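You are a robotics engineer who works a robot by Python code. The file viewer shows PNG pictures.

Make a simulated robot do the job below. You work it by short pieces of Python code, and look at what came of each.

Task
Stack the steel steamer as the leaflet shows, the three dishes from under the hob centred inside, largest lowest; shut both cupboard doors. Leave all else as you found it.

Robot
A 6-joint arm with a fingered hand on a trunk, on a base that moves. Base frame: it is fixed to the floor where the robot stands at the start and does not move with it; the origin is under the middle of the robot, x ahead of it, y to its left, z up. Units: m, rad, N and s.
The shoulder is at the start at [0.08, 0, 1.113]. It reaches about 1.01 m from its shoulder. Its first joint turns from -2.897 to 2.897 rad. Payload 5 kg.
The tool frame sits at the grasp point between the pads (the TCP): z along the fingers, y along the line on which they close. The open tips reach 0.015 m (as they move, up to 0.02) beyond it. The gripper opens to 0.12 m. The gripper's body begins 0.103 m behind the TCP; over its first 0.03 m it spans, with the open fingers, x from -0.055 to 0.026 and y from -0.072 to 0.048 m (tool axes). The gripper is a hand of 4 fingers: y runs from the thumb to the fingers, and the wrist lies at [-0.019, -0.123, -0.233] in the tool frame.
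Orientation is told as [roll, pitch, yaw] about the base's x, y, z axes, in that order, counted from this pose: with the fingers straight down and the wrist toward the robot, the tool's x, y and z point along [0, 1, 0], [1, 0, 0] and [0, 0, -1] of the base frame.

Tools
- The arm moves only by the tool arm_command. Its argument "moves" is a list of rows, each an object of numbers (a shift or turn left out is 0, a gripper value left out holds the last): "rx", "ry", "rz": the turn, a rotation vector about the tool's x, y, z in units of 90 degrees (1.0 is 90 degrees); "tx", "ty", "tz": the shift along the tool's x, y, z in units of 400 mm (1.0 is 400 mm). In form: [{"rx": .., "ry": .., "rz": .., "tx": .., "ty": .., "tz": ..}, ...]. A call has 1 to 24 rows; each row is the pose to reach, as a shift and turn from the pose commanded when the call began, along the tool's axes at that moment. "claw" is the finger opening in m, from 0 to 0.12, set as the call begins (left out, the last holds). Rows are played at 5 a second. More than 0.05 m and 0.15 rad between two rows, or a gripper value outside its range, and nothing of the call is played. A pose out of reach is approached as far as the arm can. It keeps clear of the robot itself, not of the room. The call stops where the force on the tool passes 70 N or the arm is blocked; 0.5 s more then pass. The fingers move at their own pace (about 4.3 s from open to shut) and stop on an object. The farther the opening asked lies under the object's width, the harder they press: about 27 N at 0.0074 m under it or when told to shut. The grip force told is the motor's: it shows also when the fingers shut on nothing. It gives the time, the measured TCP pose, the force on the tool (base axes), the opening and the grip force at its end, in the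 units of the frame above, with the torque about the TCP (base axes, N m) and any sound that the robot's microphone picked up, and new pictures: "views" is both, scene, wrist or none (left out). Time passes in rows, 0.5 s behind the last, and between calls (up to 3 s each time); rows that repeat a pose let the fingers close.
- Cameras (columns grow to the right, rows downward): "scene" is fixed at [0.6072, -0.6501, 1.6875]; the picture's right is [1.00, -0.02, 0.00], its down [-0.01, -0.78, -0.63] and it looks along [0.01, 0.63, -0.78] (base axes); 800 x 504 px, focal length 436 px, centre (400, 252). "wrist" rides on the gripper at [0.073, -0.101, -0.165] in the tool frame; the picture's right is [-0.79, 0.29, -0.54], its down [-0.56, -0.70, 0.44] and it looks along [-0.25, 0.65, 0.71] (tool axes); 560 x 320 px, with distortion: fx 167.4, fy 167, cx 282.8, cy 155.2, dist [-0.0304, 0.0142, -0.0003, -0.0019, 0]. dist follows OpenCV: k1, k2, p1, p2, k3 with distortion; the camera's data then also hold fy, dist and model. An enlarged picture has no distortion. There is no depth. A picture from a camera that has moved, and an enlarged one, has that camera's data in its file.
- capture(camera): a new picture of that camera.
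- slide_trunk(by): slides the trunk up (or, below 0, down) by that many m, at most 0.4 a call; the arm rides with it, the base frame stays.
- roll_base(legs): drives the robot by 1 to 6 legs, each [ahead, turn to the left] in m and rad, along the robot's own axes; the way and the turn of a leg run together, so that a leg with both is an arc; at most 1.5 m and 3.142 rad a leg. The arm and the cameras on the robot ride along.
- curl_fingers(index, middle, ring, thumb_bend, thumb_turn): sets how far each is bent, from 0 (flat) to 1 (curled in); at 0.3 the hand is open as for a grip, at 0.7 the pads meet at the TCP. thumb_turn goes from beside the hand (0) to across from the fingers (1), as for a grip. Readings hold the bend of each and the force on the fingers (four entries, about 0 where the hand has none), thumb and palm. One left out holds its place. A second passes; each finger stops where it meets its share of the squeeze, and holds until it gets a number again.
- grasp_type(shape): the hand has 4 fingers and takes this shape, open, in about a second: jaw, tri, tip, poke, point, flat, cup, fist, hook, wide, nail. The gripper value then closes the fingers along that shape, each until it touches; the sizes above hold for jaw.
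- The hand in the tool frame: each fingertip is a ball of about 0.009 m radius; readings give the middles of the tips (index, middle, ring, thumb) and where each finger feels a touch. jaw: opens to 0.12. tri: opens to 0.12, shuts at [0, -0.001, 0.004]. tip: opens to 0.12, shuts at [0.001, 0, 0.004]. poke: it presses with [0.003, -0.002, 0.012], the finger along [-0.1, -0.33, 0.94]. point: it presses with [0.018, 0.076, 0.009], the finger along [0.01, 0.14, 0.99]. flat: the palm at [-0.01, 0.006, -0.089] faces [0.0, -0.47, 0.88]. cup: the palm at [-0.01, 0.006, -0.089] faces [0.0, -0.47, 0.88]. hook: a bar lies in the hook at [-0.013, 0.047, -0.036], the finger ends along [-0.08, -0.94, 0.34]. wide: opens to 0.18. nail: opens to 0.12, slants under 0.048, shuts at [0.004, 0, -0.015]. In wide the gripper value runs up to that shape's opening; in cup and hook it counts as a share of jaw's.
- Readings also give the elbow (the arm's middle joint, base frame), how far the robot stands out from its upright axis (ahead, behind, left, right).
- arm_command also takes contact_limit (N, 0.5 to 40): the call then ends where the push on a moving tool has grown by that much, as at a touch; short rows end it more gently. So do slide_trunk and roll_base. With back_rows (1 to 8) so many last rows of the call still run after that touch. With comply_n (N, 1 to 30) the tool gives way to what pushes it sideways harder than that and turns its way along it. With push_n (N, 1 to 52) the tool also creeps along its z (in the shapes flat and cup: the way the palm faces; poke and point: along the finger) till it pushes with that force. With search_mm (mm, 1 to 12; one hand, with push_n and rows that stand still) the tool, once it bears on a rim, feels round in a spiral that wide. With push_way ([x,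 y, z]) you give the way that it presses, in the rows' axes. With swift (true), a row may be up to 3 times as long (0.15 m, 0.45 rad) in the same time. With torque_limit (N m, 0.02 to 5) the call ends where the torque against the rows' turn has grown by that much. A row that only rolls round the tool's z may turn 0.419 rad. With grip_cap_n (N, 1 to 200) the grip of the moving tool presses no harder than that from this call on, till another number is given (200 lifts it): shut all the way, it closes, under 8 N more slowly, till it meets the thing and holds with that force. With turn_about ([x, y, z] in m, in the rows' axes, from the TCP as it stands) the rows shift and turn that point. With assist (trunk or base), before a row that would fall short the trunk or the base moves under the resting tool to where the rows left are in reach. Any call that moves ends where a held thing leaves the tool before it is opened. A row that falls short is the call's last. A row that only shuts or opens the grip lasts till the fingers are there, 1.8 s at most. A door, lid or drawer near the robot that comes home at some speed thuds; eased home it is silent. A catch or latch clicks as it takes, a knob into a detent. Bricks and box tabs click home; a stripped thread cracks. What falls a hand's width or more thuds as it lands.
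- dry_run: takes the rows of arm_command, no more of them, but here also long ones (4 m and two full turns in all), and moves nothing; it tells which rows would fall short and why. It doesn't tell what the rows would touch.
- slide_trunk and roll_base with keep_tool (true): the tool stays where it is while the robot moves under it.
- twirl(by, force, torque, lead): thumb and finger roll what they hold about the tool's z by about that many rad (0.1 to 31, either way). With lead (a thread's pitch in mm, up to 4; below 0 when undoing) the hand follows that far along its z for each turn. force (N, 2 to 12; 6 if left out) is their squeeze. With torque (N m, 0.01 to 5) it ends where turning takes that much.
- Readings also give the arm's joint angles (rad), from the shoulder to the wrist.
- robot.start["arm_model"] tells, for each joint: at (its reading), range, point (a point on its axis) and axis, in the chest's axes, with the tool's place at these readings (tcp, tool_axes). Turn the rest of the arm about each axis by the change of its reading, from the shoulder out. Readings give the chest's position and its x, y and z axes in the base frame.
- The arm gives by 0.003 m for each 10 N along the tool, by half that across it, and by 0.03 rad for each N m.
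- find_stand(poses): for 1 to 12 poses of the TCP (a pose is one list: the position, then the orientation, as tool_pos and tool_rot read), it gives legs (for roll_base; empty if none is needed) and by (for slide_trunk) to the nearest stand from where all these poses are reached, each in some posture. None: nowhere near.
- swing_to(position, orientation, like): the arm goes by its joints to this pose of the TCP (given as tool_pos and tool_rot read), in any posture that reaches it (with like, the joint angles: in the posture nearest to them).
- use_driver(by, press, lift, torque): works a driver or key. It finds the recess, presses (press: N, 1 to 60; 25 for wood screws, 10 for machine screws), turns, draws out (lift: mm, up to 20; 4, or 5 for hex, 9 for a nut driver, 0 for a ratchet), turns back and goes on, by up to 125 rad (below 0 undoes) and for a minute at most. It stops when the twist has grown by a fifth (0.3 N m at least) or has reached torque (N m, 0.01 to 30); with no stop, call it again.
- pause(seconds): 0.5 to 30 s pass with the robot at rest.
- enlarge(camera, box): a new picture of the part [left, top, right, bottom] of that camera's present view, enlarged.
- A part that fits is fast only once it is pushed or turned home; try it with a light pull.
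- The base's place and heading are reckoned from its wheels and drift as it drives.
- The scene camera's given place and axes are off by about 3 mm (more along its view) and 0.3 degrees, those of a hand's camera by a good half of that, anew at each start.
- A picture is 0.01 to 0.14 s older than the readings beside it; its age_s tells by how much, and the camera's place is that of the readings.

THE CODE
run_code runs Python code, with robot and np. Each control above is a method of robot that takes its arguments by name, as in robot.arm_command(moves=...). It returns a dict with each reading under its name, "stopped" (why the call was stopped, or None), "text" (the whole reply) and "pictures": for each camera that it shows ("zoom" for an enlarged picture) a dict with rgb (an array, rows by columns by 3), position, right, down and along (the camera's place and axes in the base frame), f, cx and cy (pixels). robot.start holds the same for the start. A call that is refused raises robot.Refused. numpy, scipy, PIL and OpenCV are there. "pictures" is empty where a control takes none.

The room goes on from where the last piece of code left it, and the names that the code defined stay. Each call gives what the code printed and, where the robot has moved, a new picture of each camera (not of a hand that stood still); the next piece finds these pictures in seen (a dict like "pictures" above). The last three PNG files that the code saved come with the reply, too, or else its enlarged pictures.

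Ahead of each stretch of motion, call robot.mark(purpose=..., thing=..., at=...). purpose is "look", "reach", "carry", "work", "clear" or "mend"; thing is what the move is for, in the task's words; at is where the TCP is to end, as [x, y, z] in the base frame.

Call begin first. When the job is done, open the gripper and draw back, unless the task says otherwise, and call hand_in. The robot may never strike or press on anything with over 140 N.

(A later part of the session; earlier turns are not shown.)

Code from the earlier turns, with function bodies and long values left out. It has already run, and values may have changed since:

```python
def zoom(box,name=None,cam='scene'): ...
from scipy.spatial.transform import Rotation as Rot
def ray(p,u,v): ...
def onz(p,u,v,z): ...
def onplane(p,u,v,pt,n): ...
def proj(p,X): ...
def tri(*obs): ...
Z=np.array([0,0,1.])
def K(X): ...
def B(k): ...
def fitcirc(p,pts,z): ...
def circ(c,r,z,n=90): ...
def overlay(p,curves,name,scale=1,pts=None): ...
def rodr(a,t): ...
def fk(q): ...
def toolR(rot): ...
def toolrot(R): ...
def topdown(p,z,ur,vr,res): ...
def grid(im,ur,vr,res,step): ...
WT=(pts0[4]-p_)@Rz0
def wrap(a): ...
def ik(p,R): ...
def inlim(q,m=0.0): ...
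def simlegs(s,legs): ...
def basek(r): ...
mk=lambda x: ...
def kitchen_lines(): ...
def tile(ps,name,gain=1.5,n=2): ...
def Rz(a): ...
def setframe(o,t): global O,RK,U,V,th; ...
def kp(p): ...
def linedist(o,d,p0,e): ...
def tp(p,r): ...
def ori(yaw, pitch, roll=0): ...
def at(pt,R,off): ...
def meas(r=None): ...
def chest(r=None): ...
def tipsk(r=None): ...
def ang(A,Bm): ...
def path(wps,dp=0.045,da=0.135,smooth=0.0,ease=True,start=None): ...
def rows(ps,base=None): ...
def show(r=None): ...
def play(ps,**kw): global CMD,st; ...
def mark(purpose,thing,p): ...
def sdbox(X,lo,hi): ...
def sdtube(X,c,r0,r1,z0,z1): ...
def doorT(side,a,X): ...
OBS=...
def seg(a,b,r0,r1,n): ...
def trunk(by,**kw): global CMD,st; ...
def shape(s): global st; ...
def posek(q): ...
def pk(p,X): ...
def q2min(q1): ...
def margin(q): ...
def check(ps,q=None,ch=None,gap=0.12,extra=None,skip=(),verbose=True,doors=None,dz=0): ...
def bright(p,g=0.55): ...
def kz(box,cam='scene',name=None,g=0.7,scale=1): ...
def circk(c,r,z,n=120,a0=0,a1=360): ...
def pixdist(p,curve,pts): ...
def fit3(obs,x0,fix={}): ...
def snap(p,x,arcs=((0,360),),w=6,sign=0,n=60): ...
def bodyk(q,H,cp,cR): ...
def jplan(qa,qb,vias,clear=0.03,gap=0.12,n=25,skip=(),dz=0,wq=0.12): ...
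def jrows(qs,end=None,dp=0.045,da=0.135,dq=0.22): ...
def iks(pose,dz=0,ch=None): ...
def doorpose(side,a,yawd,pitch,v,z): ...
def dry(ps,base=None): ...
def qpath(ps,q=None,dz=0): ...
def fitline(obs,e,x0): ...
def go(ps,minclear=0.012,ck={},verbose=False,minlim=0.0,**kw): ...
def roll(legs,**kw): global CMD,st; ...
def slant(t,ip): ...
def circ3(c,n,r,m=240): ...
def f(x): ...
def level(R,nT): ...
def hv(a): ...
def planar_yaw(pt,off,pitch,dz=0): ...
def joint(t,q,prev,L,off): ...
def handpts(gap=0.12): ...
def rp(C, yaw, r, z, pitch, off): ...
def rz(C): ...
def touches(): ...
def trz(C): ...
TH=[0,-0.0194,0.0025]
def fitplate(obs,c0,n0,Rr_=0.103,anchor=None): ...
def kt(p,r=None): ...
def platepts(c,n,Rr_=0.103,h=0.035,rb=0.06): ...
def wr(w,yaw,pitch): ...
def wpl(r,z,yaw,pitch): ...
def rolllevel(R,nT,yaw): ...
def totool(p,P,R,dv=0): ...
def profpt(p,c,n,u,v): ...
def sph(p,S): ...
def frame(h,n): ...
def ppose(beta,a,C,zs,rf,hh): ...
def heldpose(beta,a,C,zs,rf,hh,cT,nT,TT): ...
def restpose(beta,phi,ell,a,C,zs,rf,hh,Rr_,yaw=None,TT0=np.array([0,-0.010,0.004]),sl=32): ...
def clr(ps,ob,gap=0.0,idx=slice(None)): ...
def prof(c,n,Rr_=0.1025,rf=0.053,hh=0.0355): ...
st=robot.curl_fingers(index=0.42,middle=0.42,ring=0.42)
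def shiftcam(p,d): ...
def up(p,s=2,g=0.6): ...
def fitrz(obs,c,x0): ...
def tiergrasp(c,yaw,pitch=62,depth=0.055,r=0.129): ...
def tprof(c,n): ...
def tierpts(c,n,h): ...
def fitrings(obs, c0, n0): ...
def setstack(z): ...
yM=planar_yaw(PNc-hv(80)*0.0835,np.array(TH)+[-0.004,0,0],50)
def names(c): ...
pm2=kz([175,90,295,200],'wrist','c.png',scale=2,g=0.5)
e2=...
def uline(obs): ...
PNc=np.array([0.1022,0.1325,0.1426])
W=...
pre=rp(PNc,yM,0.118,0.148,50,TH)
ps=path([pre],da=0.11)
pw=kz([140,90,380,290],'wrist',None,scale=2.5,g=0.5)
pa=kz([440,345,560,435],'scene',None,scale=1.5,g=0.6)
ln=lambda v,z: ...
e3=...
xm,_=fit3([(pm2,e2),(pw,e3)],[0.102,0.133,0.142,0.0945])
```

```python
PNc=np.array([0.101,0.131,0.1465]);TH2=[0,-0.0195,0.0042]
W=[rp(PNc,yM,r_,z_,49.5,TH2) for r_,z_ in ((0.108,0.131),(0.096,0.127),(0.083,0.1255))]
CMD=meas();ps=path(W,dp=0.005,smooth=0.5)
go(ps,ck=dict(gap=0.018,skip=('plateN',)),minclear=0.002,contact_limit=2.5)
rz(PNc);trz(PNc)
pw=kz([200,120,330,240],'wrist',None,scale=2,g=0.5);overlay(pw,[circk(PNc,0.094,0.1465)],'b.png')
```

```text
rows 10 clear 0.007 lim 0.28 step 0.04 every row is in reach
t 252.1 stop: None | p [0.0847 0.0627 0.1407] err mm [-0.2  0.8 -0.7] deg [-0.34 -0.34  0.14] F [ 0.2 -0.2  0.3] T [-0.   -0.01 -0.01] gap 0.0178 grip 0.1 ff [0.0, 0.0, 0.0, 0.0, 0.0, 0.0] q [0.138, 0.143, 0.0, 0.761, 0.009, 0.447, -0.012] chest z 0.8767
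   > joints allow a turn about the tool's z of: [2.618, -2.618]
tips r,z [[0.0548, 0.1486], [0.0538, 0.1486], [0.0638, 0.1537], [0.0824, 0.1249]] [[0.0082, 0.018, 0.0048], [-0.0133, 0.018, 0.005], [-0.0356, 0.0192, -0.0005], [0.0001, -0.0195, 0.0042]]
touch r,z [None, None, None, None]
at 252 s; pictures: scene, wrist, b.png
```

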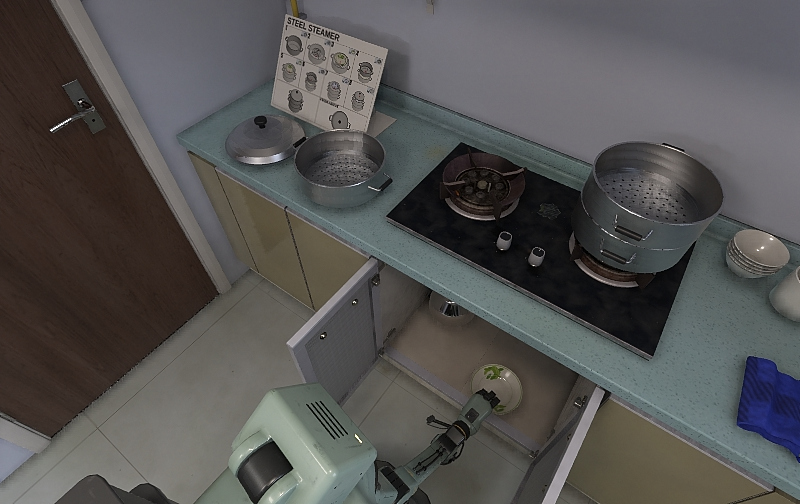

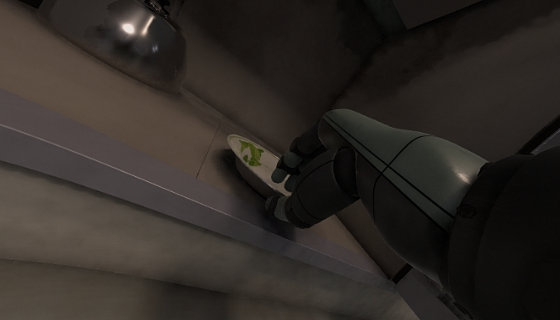

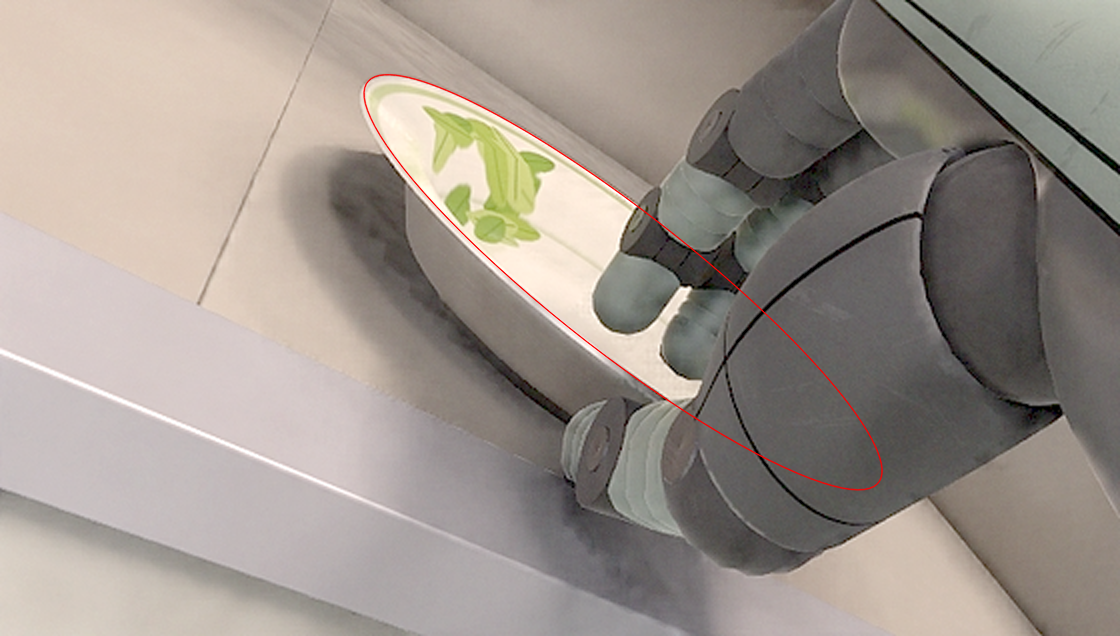

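```python
P,R=CMD=meas()
play([(P-R[:,1]*s_,R) for s_ in (0.001,0.0025,0.004,0.004)],claw=0)
rz(PNc);trz(PNc)
pw=kz([200,120,330,240],'wrist',None,scale=2,g=0.5);overlay(pw,[circk(PNc,0.094,0.1465)],'b.png')
```

```text
t 254.1 stop: None | p [0.0841 0.0594 0.1389] err mm [-0.1 -0.3  0.8] deg [ 0.5  -0.52  0.2 ] F [-1.1  3.2  1. ] T [ 0.18 -0.28  0.18] gap 0.004 grip 27.6 ff [12.1, 7.2, 6.7, 0.0, 24.3, 0.0] q [0.136, 0.145, 0.0, 0.744, 0.005, 0.469, -0.017] chest z 0.8767
   > touch: [[0.0078, 0.001, 0.0033], [-0.0134, 0.0001, 0.0034], [-0.0388, 0.005, 0.0024], [0.0004, -0.0047, 0.003]]
   > joints allow a turn about the tool's z of: [2.618, -2.618]
tips r,z [[0.0667, 0.1396], [0.0662, 0.1406], [0.0726, 0.1456], [0.0804, 0.1294]] [[0.0056, 0.0062, 0.0043], [-0.0131, 0.0068, 0.0039], [-0.0364, 0.0101, 0.0005], [-0.0001, -0.0114, 0.0027]]
touch r,z [(0.0716, 0.1369), (0.0716, 0.1366), (0.0761, 0.1409), (0.0752, 0.1336)]
at 254 s; pictures: scene, wrist, b.png
```

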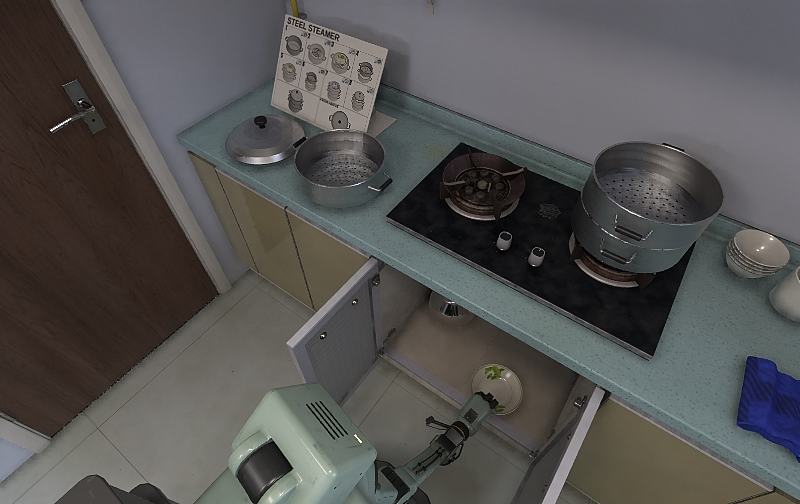

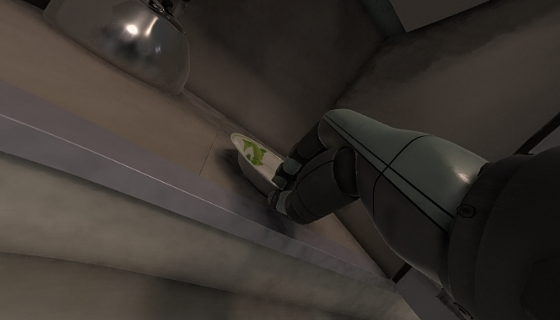

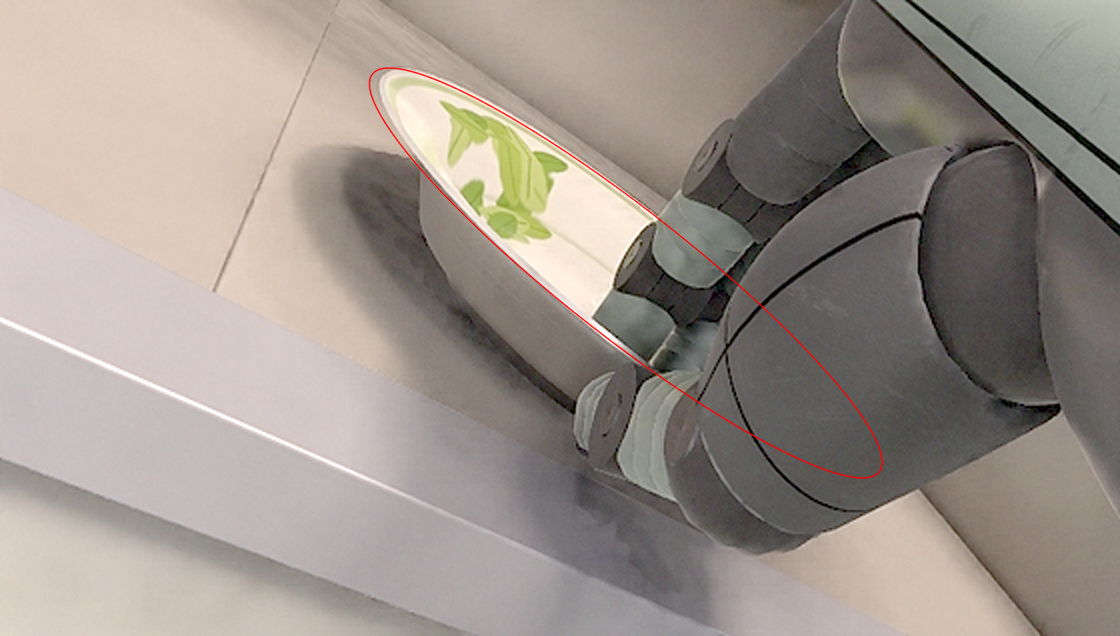

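```python
P,R=CMD=meas();cT0=R.T@(PNc+[0.004,0,0]-P);nT0=R.T@Z
mark('carry','medium dish',[0.19,0.265,1.05])
ps=path([(P+Z*0.025,R),(P+Z*0.075,ori(yM,46))],dp=0.009,smooth=0.5)
go(ps,ck=dict(gap=0.004,skip=('plateN','floor')))
print(st['fingertips']);P,R=meas()
pw=kz([190,110,340,250],'wrist',None,scale=2,g=0.5);pa=kz([440,345,560,435],'scene',None,scale=1.5,g=0.6)
overlay(kt(pw),[circ3(cT0,nT0,0.094)],'b.png');overlay(pa,[],'a.png')
```

```text
rows 10 clear 0.060 lim 0.27 step 0.07 every row is in reach
t 256.4 stop: None | p [0.0862 0.0579 0.2145] err mm [ 2.2 -1.5  0.6] deg [-0.43  1.13  0.03] F [-0.   0.2 -2.8] T [-0.18  0.08  0.04] gap 0.0022 grip 26.6 ff [16.4, 7.0, 1.1, 0.0, 25.1, 0.0] q [0.145, -0.01, 0.0, 1.168, -0.017, 0.248, 0.035] chest z 0.8767
   > touch: [[0.0067, 0.005, 0.0018], [-0.0134, 0.0004, 0.0019], [-0.0348, -0.0029, -0.0005], [0.0013, -0.0061, 0.0052]]
   > joints allow a turn about the tool's z of: [0.0, 0.0]
[[0.004, 0.0083, 0.0041], [-0.0144, 0.0061, 0.0035], [-0.0353, 0.0038, 0.0], [0.002, -0.0111, 0.0021]]
at 256 s; pictures: scene, wrist, b.png, a.png
```

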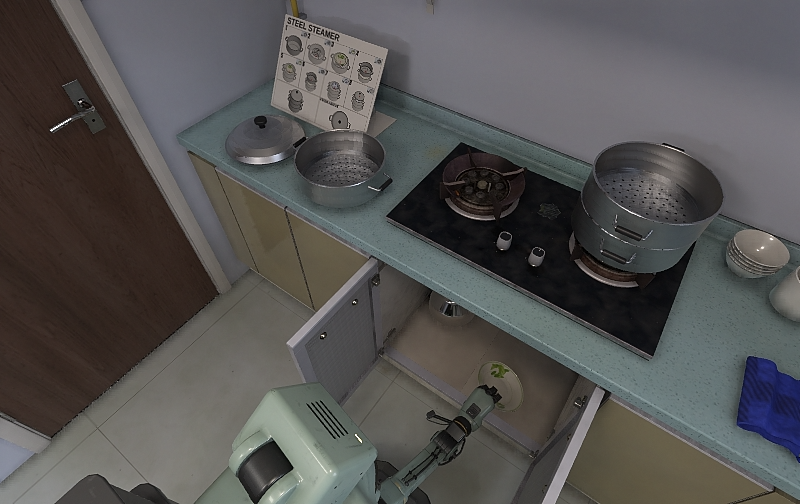

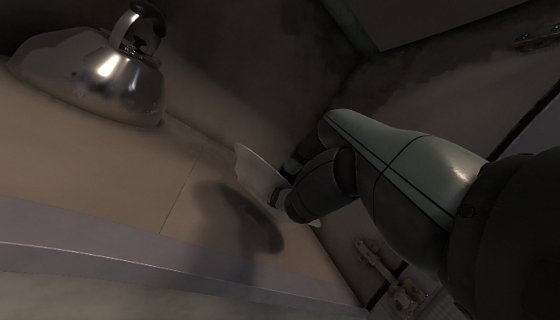

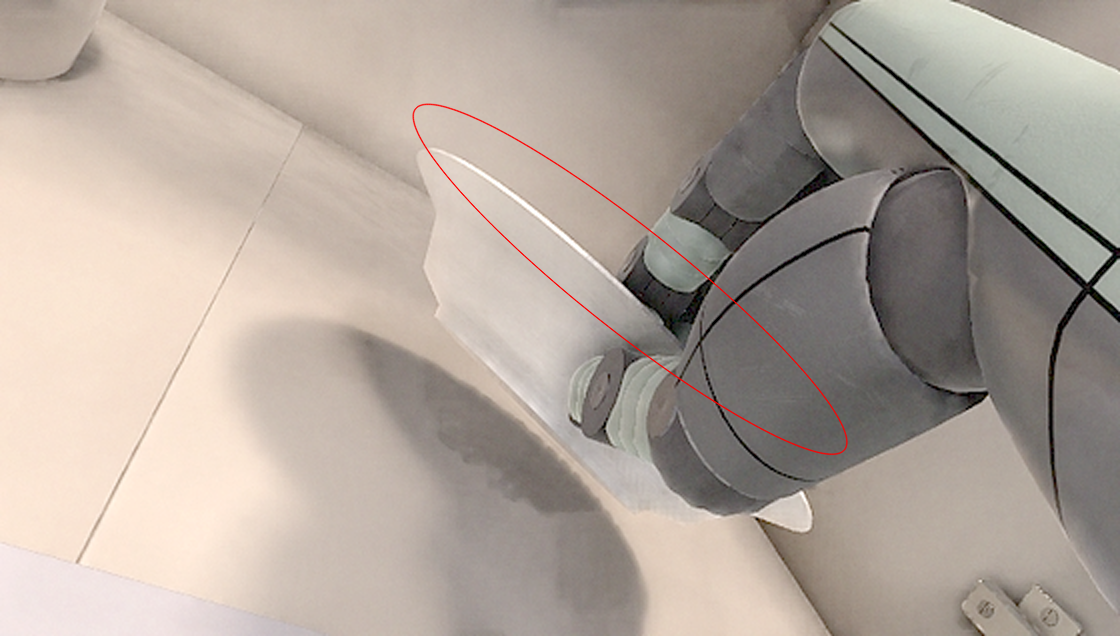

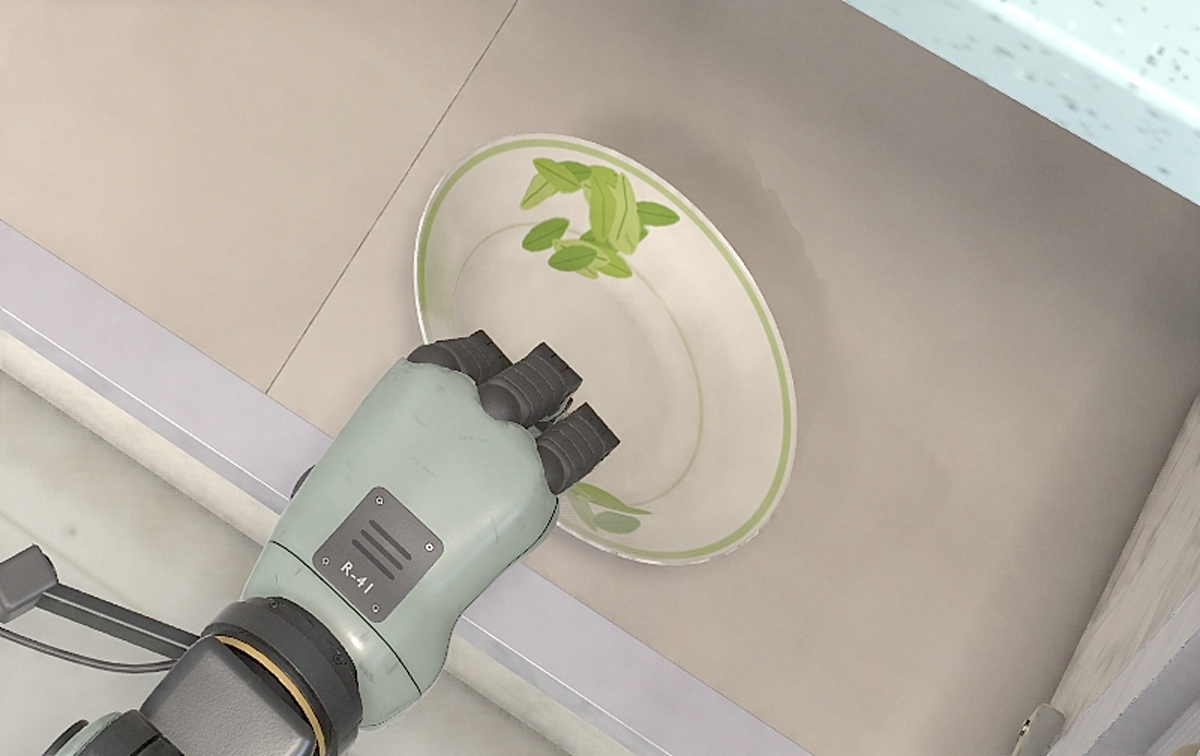

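```python
spts=[(421,335),(414,270),(430,197),(480,148),(545,133),(620,153),(700,214),(765,305),(796,410),(787,485),(745,543),(680,565),(610,553),(560,526)]
wpts=[(418,157),(429,147),(460,159),(500,182),(560,227),(620,281),(678,343),(803,492),(812,515),(807,532)]
pat=totool(pa,P,R,0.002);pwt=kt(pw)
cT,nT,dd,res=fitplate([(pat,spts),(pwt,wpts)],cT0,nT0,0.094);print(cT,nT,dd,res,'world',P+R@cT,R@nT)
for t in st['fingertips']: 
    X=np.array(t)-cT;print('tip',np.round([np.linalg.norm(X-nT*(X@nT)),X@nT],4))
for uv in [(428,188),(436,212),(423,266),(438,303),(435,316),(625,508)]: print(uv,np.round(profpt(pwt,cT,nT,*uv),4))
overlay(pwt,prof(cT,nT,0.094,0.049,0.0335),'b.png')
_,Rq,_,axs=fk(np.array(st['joint angles']));print('flange axis in tool',Rq.T@np.array(axs)[-1])
```

```text
[-0.0146  0.0374  0.0637] [-0.2349  0.8647 -0.4441] [21.5676 10.1449  8.3469] 0.000954878268159118 world [0.1124 0.1254 0.1936] [0.3033 0.2754 0.9122]
tip [ 0.0688 -0.0031]
tip [ 0.0679 -0.0004]
tip [0.0748 0.0041]
tip [ 0.078  -0.0185]
(428, 188) [ 0.0821 -0.0072]
(436, 212) [ 0.0742 -0.0106]
(423, 266) [ 0.0635 -0.0262]
(438, 303) [ 0.0506 -0.0311]
(435, 316) [ 0.048  -0.0349]
(625, 508) [ 0.0455 -0.0352]
flange axis in tool [0.     0.6018 0.7987]
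at 256 s; pictures: b.png
```

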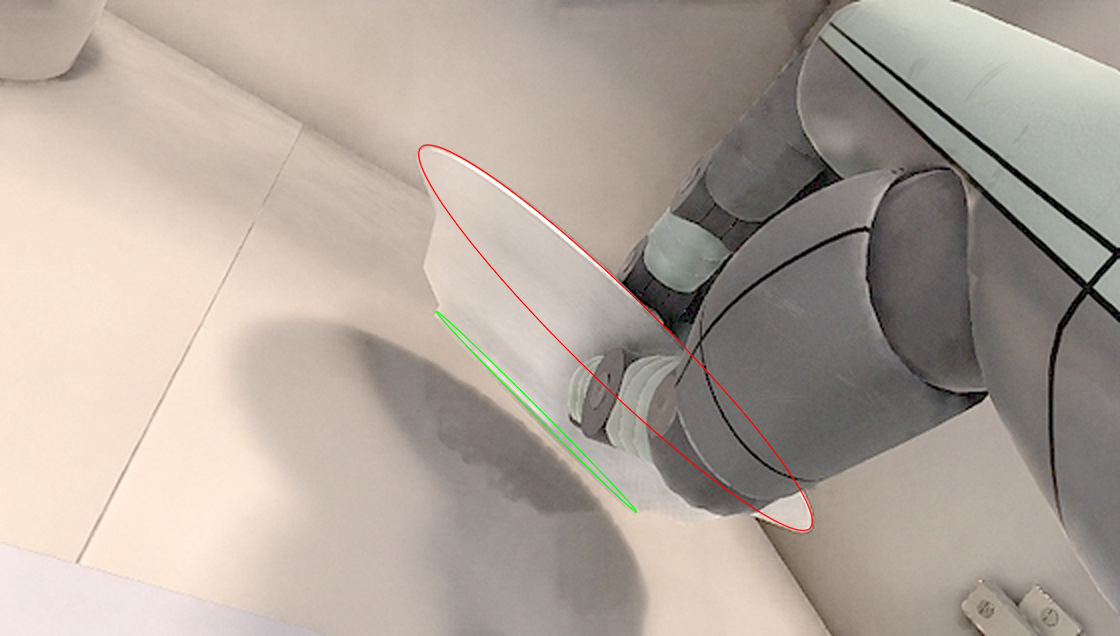

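```python
OBS.pop('plateN');PLx=platepts(cT,nT,0.094,0.035,0.047)
cp,cR=chest();sh=cp+cR@[0.08,0,0];CMD=meas();print(P+R@WT-sh)
Cu=wr([0.125,-0.265,0.57],160,42)
W=[wpl(0.305,0.42,yM,44),wpl(0.29,0.53,yM,43),wr([0.085,-0.245,0.56],112,42),Cu]
ps=path(W,dp=0.03,da=0.09,smooth=1.2)
o=check(ps,gap=0.003,extra=PLx);print(dry(ps))
for dz in np.linspace(0,0.5,8): check([(Cu[0]+Z*dz,Cu[1])],q=o[-1][0],dz=dz,gap=0.003,extra=PLx)
```

```text
[ 0.0588  0.3239 -0.5776]
0 [0.086 0.056 0.23 ] [ 0.15 -0.04  1.26 -0.05  0.19  0.06] lim 0.24 step 0.09 floor 0.047 self 0.101
1 [0.085 0.051 0.259] [ 0.15 -0.09  1.39 -0.06  0.12  0.07] lim 0.19 step 0.13 floor 0.077 self 0.118
2 [0.084 0.047 0.288] [ 0.14 -0.12  1.5  -0.1   0.05  0.11] lim 0.16 step 0.12 floor 0.107 cabR 0.123
3 [0.083 0.043 0.317] [ 0.14 -0.15  1.61  0.11 -0.02 -0.11] lim 0.13 step 0.22 cabR 0.124 floor 0.136
4 [0.082 0.038 0.345] [ 0.14 -0.17  1.71  0.01 -0.09 -0.01] lim 0.11 step 0.10 cabR 0.124 doorR 0.137
5 [0.082 0.035 0.374] [ 0.14 -0.19  1.81  0.   -0.17 -0.  ] lim 0.09 step 0.10 cabR 0.125 doorR 0.136
6 [0.081 0.031 0.403] [ 0.14 -0.2   1.9   0.01 -0.24 -0.01] lim 0.08 step 0.09 cabR 0.126 doorR 0.136
7 [0.077 0.027 0.432] [ 0.15 -0.21  1.99  0.06 -0.31 -0.06] lim 0.07 step 0.09 cabR 0.130 doorR 0.138
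8 [0.066 0.02  0.457] [ 0.16 -0.22  2.07  0.23 -0.39 -0.22] lim 0.06 step 0.17 hobbox 0.139 cabR 0.144
9 [0.049 0.013 0.469] [ 0.18 -0.23  2.11  0.46 -0.45 -0.44] lim 0.05 step 0.23 hobbox 0.132 rail 0.139
10 [0.032 0.007 0.476] [ 0.2  -0.24  2.13  0.65 -0.52 -0.61] lim 0.04 step 0.19 hobbox 0.128 rail 0.135
11 [0.015 0.001 0.481] [ 0.22 -0.24  2.14  0.8  -0.59 -0.74] lim 0.04 step 0.14 hobbox 0.125 rail 0.132
12 [-0.001 -0.006  0.487] [ 0.24 -0.23  2.15  0.91 -0.67 -0.84] lim 0.05 step 0.11 hobbox 0.123 rail 0.130
13 [-0.017 -0.015  0.491] [ 0.26 -0.23  2.16  1.   -0.76 -0.91] lim 0.05 step 0.09 hobbox 0.123 rail 0.129
14 [-0.03  -0.027  0.494] [ 0.28 -0.23  2.17  1.09 -0.86 -0.97] lim 0.05 step 0.09 hobbox 0.126 rail 0.132
15 [-0.042 -0.043  0.497] [ 0.32 -0.23  2.18  1.16 -0.96 -1.03] lim 0.05 step 0.10 hobbox 0.132 rail 0.138
16 [-0.052 -0.061  0.498] [ 0.35 -0.23  2.19  1.23 -1.06 -1.07] lim 0.05 step 0.11 hobbox 0.142 doorL 0.143
17 [-0.062 -0.08   0.499] [ 0.38 -0.24  2.19  1.29 -1.17 -1.11] lim 0.04 step 0.10 doorL 0.128 cabL 0.134
18 [-0.071 -0.098  0.5  ] [ 0.4  -0.23  2.19  1.34 -1.27 -1.13] lim 0.05 step 0.10 doorL 0.113 cabL 0.122
19 [-0.081 -0.117  0.501] [ 0.42 -0.23  2.2   1.39 -1.36 -1.15] lim 0.05 step 0.10 doorL 0.099 cabL 0.112
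20 [-0.091 -0.136  0.502] [ 0.43 -0.23  2.2   1.43 -1.45 -1.16] lim 0.05 step 0.09 doorL 0.086 cabL 0.107
21 [-0.1   -0.155  0.503] [ 0.43 -0.23  2.2   1.46 -1.54 -1.17] lim 0.05 step 0.08 doorL 0.072 cabL 0.107
22 [-0.11  -0.173  0.504] [ 0.43 -0.22  2.2   1.49 -1.61 -1.17] lim 0.06 step 0.08 doorL 0.060 cabL 0.111
23 [-0.118 -0.188  0.505] [ 0.42 -0.22  2.2   1.52 -1.67 -1.17] lim 0.06 step 0.06 doorL 0.050 cabL 0.118
24 [-0.122 -0.196  0.505] [ 0.41 -0.22  2.2   1.53 -1.69 -1.17] lim 0.06 step 0.03 doorL 0.046 cabL 0.121
every row is in reach
0 [-0.122 -0.196  0.505] [ 0.41 -0.22  2.2   1.53 -1.69 -1.17] lim 0.06 step 0.00 doorL 0.046 cabL 0.121
0 [-0.122 -0.196  0.577] [ 0.41 -0.22  2.2   1.53 -1.69 -1.17] lim 0.06 step 0.00 doorL 0.046 cabL 0.121
0 [-0.122 -0.196  0.648] [ 0.41 -0.22  2.2   1.53 -1.69 -1.17] lim 0.06 step 0.00 doorL 0.046 cabL 0.121
0 [-0.122 -0.196  0.72 ] [ 0.41 -0.22  2.2   1.53 -1.69 -1.17] lim 0.06 step 0.00 doorL 0.046 top 0.094
0 [-0.122 -0.196  0.791] [ 0.41 -0.22  2.2   1.53 -1.69 -1.17] lim 0.06 step 0.00 top 0.051 doorL 0.059
0 [-0.122 -0.196  0.863] [ 0.41 -0.22  2.2   1.53 -1.69 -1.17] lim 0.06 step 0.00 top 0.052 doorL 0.114
0 [-0.122 -0.196  0.934] [ 0.41 -0.22  2.2   1.53 -1.69 -1.17] lim 0.06 step 0.00 top 0.093 rail 0.172
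0 [-0.122 -0.196  1.005] [ 0.41 -0.22  2.2   1.53 -1.69 -1.17] lim 0.06 step 0.00 top 0.157 rail 0.230
at 256 s; pictures: scene, wrist
```

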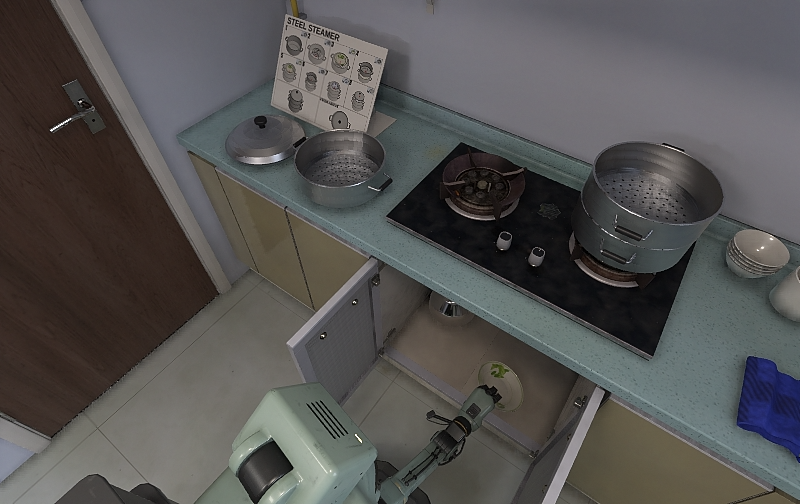

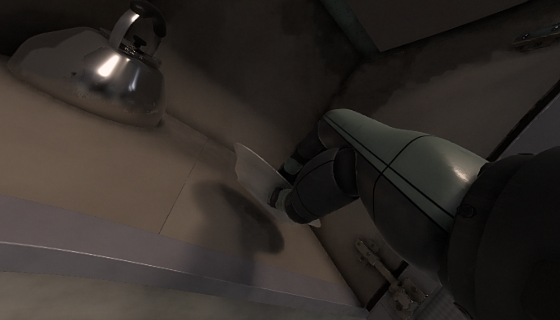

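```python
ps=path(W,dp=0.032,da=0.095,smooth=1.2)
go(ps,ck=dict(gap=0.003,extra=PLx),minclear=0.03)
print(st['fingertips']);P,R=meas()
pw=kz([190,110,340,250],'wrist',None,scale=2,g=0.5);overlay(kt(pw),prof(cT,nT,0.094,0.047,0.035),'b.png')
```

```text
rows 23 clear 0.046 lim 0.04 step 0.26 every row is in reach
t 258.6 stop: None | p [0.0815 0.0447 0.3075] err mm [ 203.1  240.7 -197.9] deg [ -2.55  -1.02 -79.85] F [ 1.1 -0.8 -2.7] T [-0.23  0.07  0.01] gap 0.0026 grip 27.1 ff [20.8, 6.2, 3.5, 0.0, 28.0, 0.1] q [0.138, -0.141, 0.0, 1.573, 0.265, 0.009, -0.26] chest z 0.8767
   > touch: [[0.007, 0.0039, 0.0022], [-0.0141, 0.0002, 0.0024], [-0.0351, -0.0022, -0.0012], [-0.0001, -0.0053, 0.005]]
   > out of reach, approached as far as the arm can: row 4 (row 4: the arm can't take that pose from this posture; short by 0.018 m and 0.0 rad)
   > joints allow a turn about the tool's z of: [0.0, 0.0]
[[0.0056, 0.0097, 0.0034], [-0.0144, 0.0061, 0.0035], [-0.0353, 0.0038, 0.0], [-0.0001, -0.0113, 0.0015]]
at 259 s; pictures: scene, wrist, b.png
```

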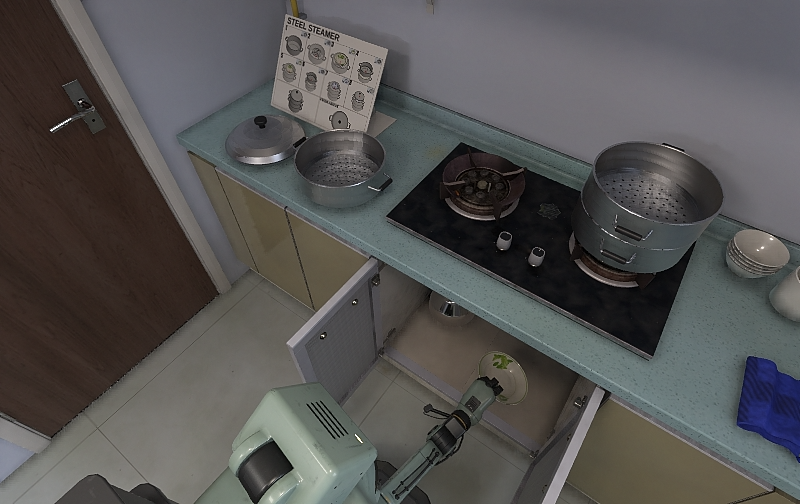

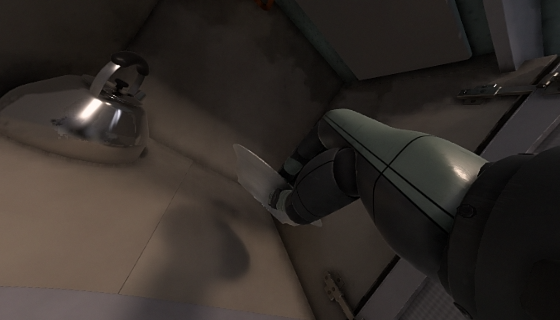

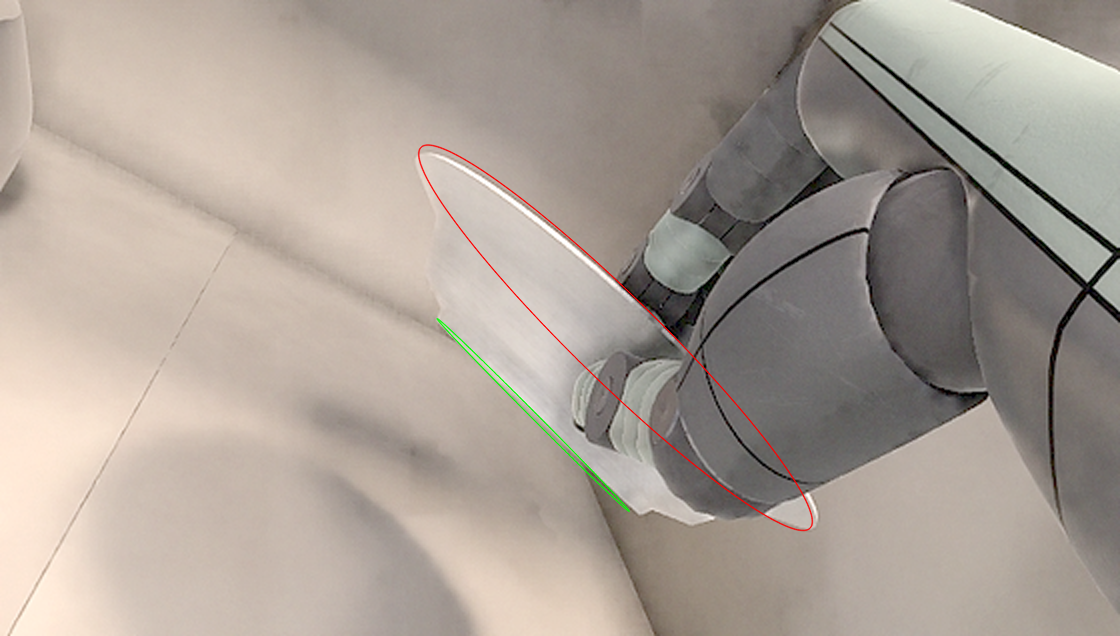

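```python
def qrel(qs):
    q=np.array(st['joint angles']);cp,cR=chest();P,R=meas();p0,R0_,_,_=fk(q);out=[]
    for x in qs:
        p1_,R1_,_,_=fk(x);out.append((P+R@(R0_.T@(p1_-p0)),R@R0_.T@R1_))
    return out
q=np.array(st['joint angles']);CMD=meas()
dq=np.array([0,-0.02,0,0.095,0,-0.07,0])
first=qrel([q+dq,q+2*dq+np.array([0,0,0,0,-0.05,0,0.05])])
ps=first+path(W[1:],dp=0.032,da=0.095,smooth=1.2,start=first[-1])
go(ps,ck=dict(gap=0.003,extra=PLx),minclear=0.03,verbose=False)
print(st['fingertips']);P,R=meas()
pw=kz([190,110,340,250],'wrist',None,scale=2,g=0.5);overlay(kt(pw),prof(cT,nT,0.094,0.047,0.035),'b.png')
```

```text
rows 21 clear 0.046 lim 0.04 step 0.22 every row is in reach
t 263.7 stop: None | p [-0.1227 -0.1949  0.506 ] err mm [-1.   1.1  0.6] deg [ 0.14 -0.4  -0.27] F [ 0.  -0.5 -2. ] T [-0.05 -0.16 -0.05] gap 0.001 grip 27.1 ff [14.3, 4.5, 3.2, 0.0, 20.8, 0.1] q [0.403, -0.218, 0.0, 2.199, 1.518, -1.682, -1.173] chest z 0.8767
   > touch: [[0.0131, 0.001, 0.0026], [-0.0134, -0.001, 0.0036], [-0.0357, -0.0011, -0.0022], [0.0019, -0.0088, 0.0068]]
   > joints allow a turn about the tool's z of: [0.175, -0.698]
[[0.0112, 0.0062, 0.0038], [-0.0144, 0.0061, 0.0035], [-0.0354, 0.0052, -0.0017], [0.0011, -0.0138, 0.0024]]
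at 264 s; pictures: scene, wrist, b.png
```

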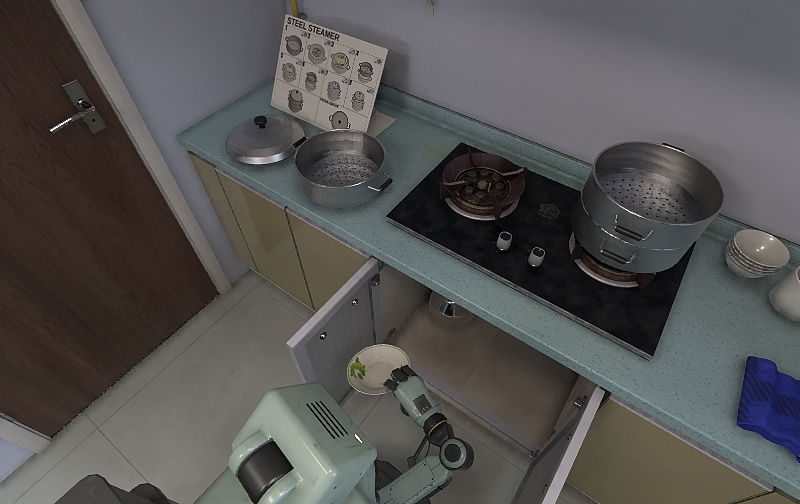

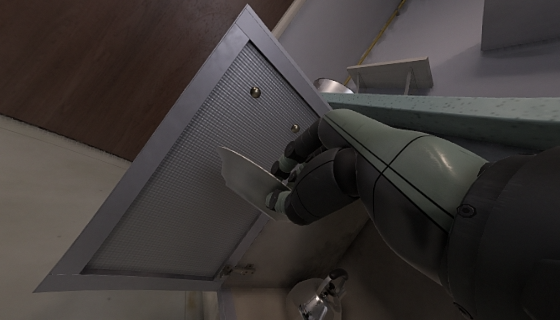

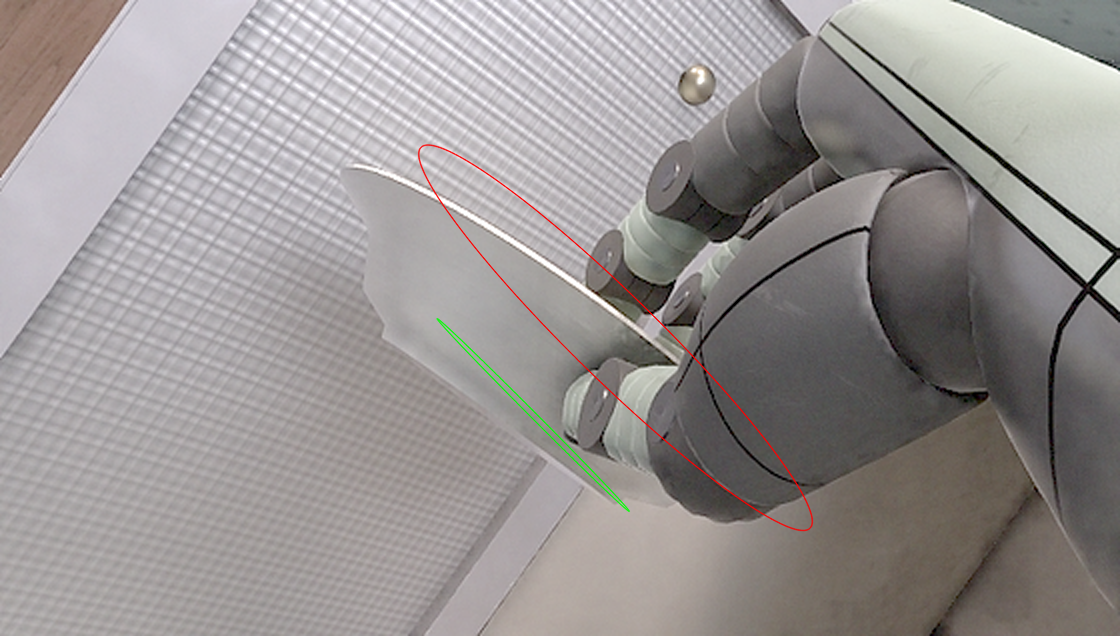

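```python
pa=kz([335,330,445,410],'scene','a.png',scale=1.5,g=0.6)
```

```text
at 264 s; pictures: a.png
```

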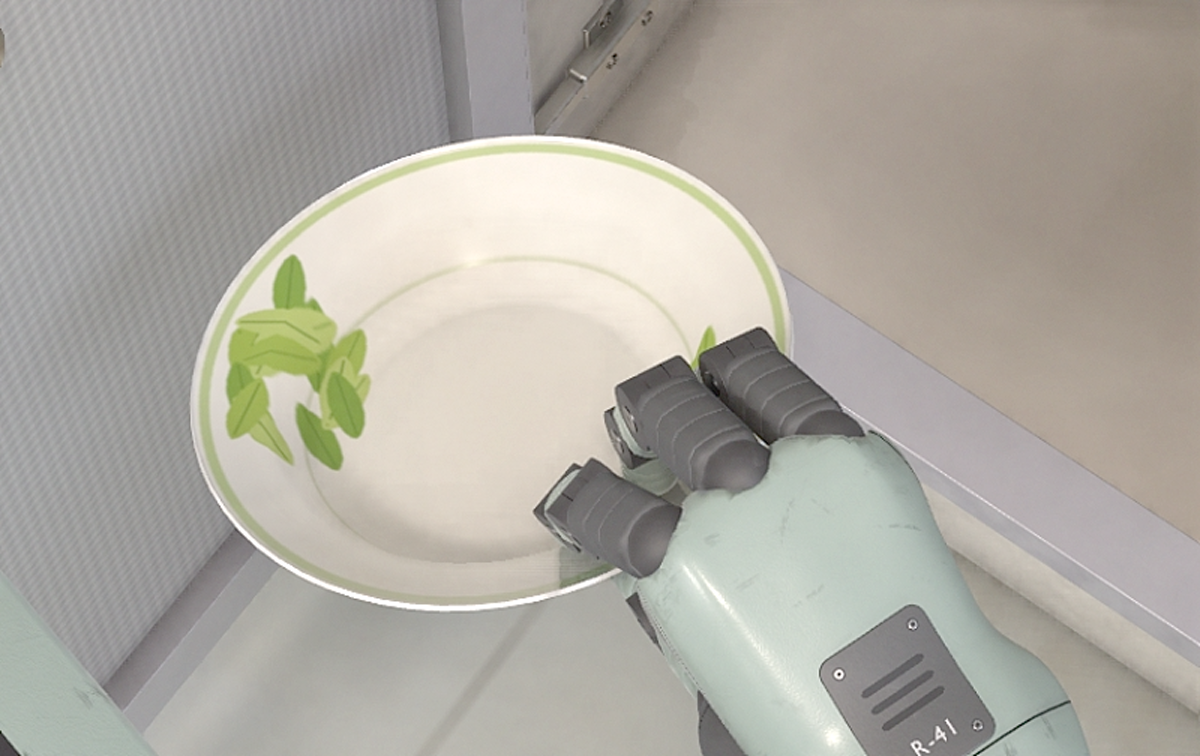

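```python
spts=[(191,410),(215,315),(290,223),(400,160),(540,135),(660,159),(750,222),(792,320),(205,480),(260,552),(350,598),(450,611),(540,601),(618,571)]
wpts=[(341,175),(355,163),(400,178),(450,203),(500,233),(560,272),(620,315),(678,360)]
pat=totool(pa,P,R,0.002);pwt=kt(pw)
cT,nT,dd,res=fitplate([(pat,spts),(pwt,wpts)],cT,nT,0.094);print(cT,nT,dd,res,'world',P+R@cT,R@nT)
for t in st['fingertips']: 
    X=np.array(t)-cT;print('tip',np.round([np.linalg.norm(X-nT*(X@nT)),X@nT],4))
PLx=platepts(cT,nT,0.094,0.035,0.047)
for dz in np.linspace(0,0.5,8): check([(P+Z*dz,R)],dz=dz,gap=0.003,extra=PLx)
```

```text
[0.0021 0.0335 0.0667] [-0.0718  0.9091 -0.4104] [ 2.8089 -3.716  -8.7212] 0.0010709189192878367 world [-0.1908 -0.1719  0.4859] [-0.2663  0.17    0.9488]
tip [0.0692 0.0003]
tip [0.0708 0.0022]
tip [0.0828 0.005 ]
tip [ 0.0781 -0.0165]
0 [-0.123 -0.195  0.506] [ 0.41 -0.22  2.2   1.52 -1.69 -1.17] lim 0.06 step 0.01 doorL 0.042 cabL 0.126
0 [-0.123 -0.195  0.577] [ 0.41 -0.22  2.2   1.52 -1.69 -1.17] lim 0.06 step 0.01 doorL 0.042 cabL 0.126
0 [-0.123 -0.195  0.649] [ 0.41 -0.22  2.2   1.52 -1.69 -1.17] lim 0.06 step 0.01 doorL 0.042 cabL 0.126
0 [-0.123 -0.195  0.72 ] [ 0.41 -0.22  2.2   1.52 -1.69 -1.17] lim 0.06 step 0.01 doorL 0.042 top 0.093
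0 [-0.123 -0.195  0.792] [ 0.41 -0.22  2.2   1.52 -1.69 -1.17] lim 0.06 step 0.01 doorL 0.048 top 0.062
0 [-0.123 -0.195  0.863] [ 0.41 -0.22  2.2   1.52 -1.69 -1.17] lim 0.06 step 0.01 top 0.064 doorL 0.103
0 [-0.123 -0.195  0.935] [ 0.41 -0.22  2.2   1.52 -1.69 -1.17] lim 0.06 step 0.01 top 0.105 doorL 0.170
0 [-0.123 -0.195  1.006] [ 0.41 -0.22  2.2   1.52 -1.69 -1.17] lim 0.06 step 0.01 top 0.165 doorL 0.238
at 264 s; pictures: none, as the robot has not moved
```

```python
trunk(0.25);trunk(0.25)
print(st['fingertips']);P,R=meas()
pw=kz([190,110,340,250],'wrist',None,scale=2,g=0.5);overlay(kt(pw),prof(cT,nT,0.094,0.047,0.035),'b.png')
vL=kz([0,0,560,320],'wrist','a.png',scale=2,g=0.6)
```

```text
t 267.3 stop: None | p [-0.125  -0.1948  0.7548] err mm [-3.4  1.2 -2.3] deg [ 0.07 -0.13  0.02] F [ 0.3  0.4 -3. ] T [-0.06 -0.19 -0.02] gap 0.0 grip 27.3 ff [13.7, 6.0, 1.5, 0.0, 21.5, 0.0] q [0.403, -0.216, 0.0, 2.192, 1.522, -1.684, -1.176] chest z 1.1284
   > touch: [[0.0098, 0.0012, 0.004], [-0.0137, -0.002, 0.0028], [-0.0351, -0.0018, -0.004], [0.0007, -0.0066, 0.0081]]
t 270.9 stop: None | p [-0.1232 -0.1953  1.0037] err mm [-1.6  0.7 -2.8] deg [ 0.07 -0.13  0.02] F [-0.8  1.2 -2. ] T [-0.06 -0.17 -0.02] gap 0.0 grip 26.8 ff [17.3, 5.7, 2.3, 0.1, 24.4, 0.0] q [0.405, -0.216, 0.0, 2.192, 1.522, -1.684, -1.176] chest z 1.3778
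   > touch: [[0.0087, 0.0002, 0.0022], [-0.0127, -0.0025, 0.0029], [-0.0359, -0.003, -0.0036], [-0.0005, -0.0077, 0.007]]
[[0.007, 0.0053, 0.005], [-0.0136, 0.004, 0.0048], [-0.0346, 0.0042, -0.0022], [0.0013, -0.0124, 0.0046]]
at 271 s; pictures: scene, wrist, b.png, a.png
```

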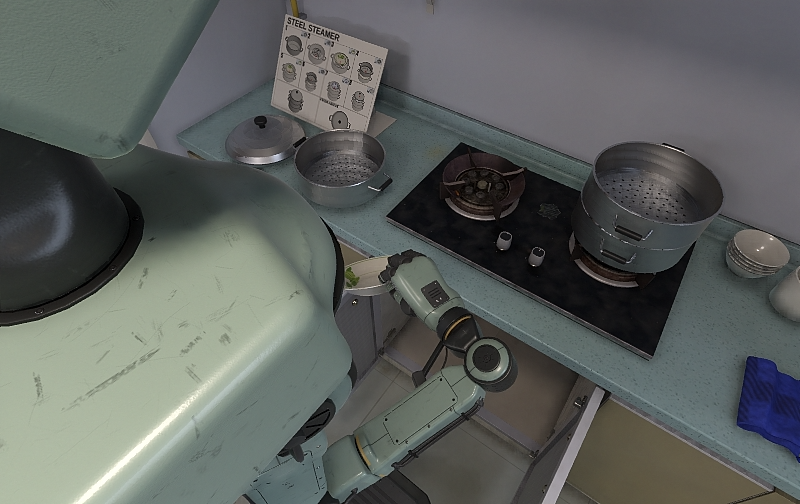

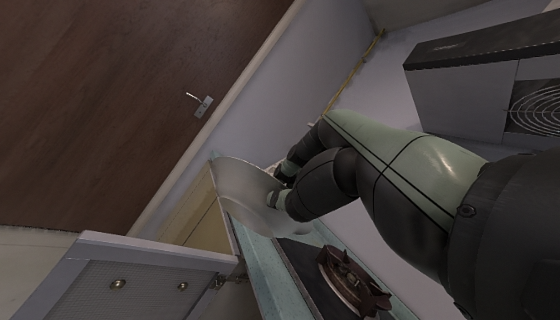

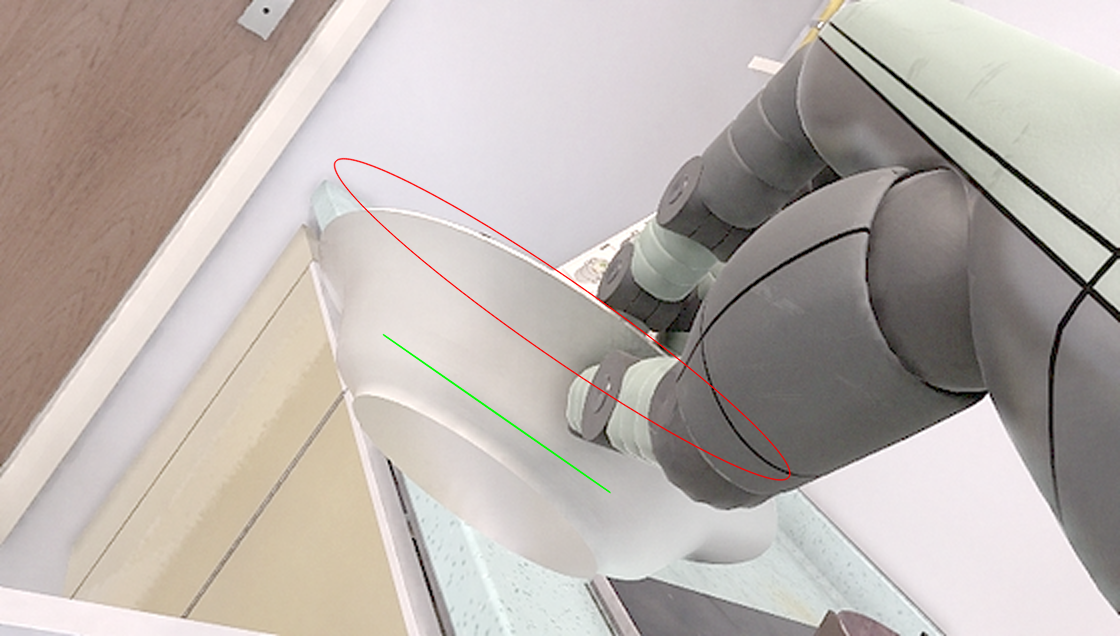

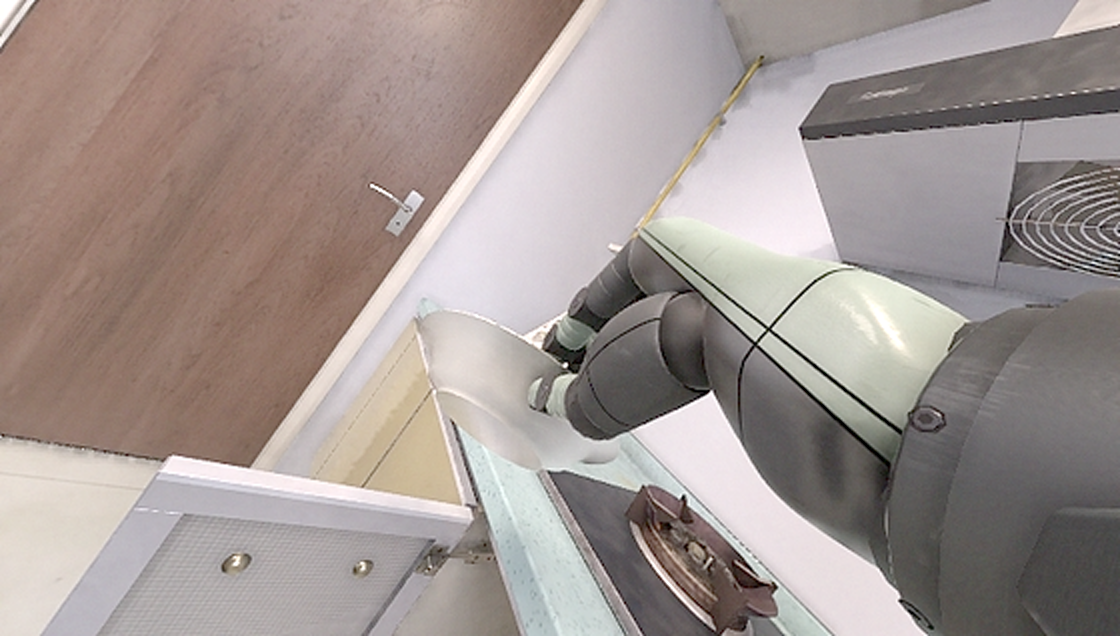

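```python
pa=kz([330,235,440,315],'scene','a.png',scale=1.5,g=0.6)
pwt=kt(pw)
wrim=[(318,245),(335,220),(375,208),(430,215),(490,236),(550,268),(600,302),(660,346),(776,515),(772,545),(750,562),(715,562)]
wfoot=[(353,410),(370,396),(420,405),(480,440),(590,550),(595,572),(570,577),(500,550),(430,500),(380,452)]
Q=Rot.from_rotvec([0.38,0,0]).as_matrix()
c2,n2,res=fitrings([(pwt,wrim,0.094,0.001),(pwt,wfoot,0.048,0.0345)],Q@cT,Q@nT);print(c2,n2,res,'world',P+R@c2,R@n2,np.degrees(np.arccos((R@n2)[2])))
def inplate(c,n):
    for nm,L in (('tip',st['fingertips']),('touch',touches())):
        print(nm,[None if t is None else np.round([np.linalg.norm((np.array(t)-c)-n*((np.array(t)-c)@n)),(np.array(t)-c)@n],4).tolist() for t in L])
inplate(c2,n2)
overlay(pwt,prof(c2,n2,0.094,0.048,0.0345),'b.png');overlay(totool(pa,P,R,0.002),prof(c2,n2,0.094,0.048,0.0345),'a.png')
```

```text
[-0.0062  0.0108  0.0833] [-0.1693  0.9801 -0.1036] 0.0005839827061259997 world [-0.186  -0.1658  0.9559] [-0.488   0.3559  0.797 ] 37.15565462863825
tip [[0.0796, 0.0005], [0.0791, 0.0027], [0.09, 0.0072], [0.0809, -0.0158]]
touch [[0.083, -0.0045], [0.0817, -0.0036], [0.0929, 0.0005], [0.0779, -0.0112]]
at 271 s; pictures: b.png, a.png
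```

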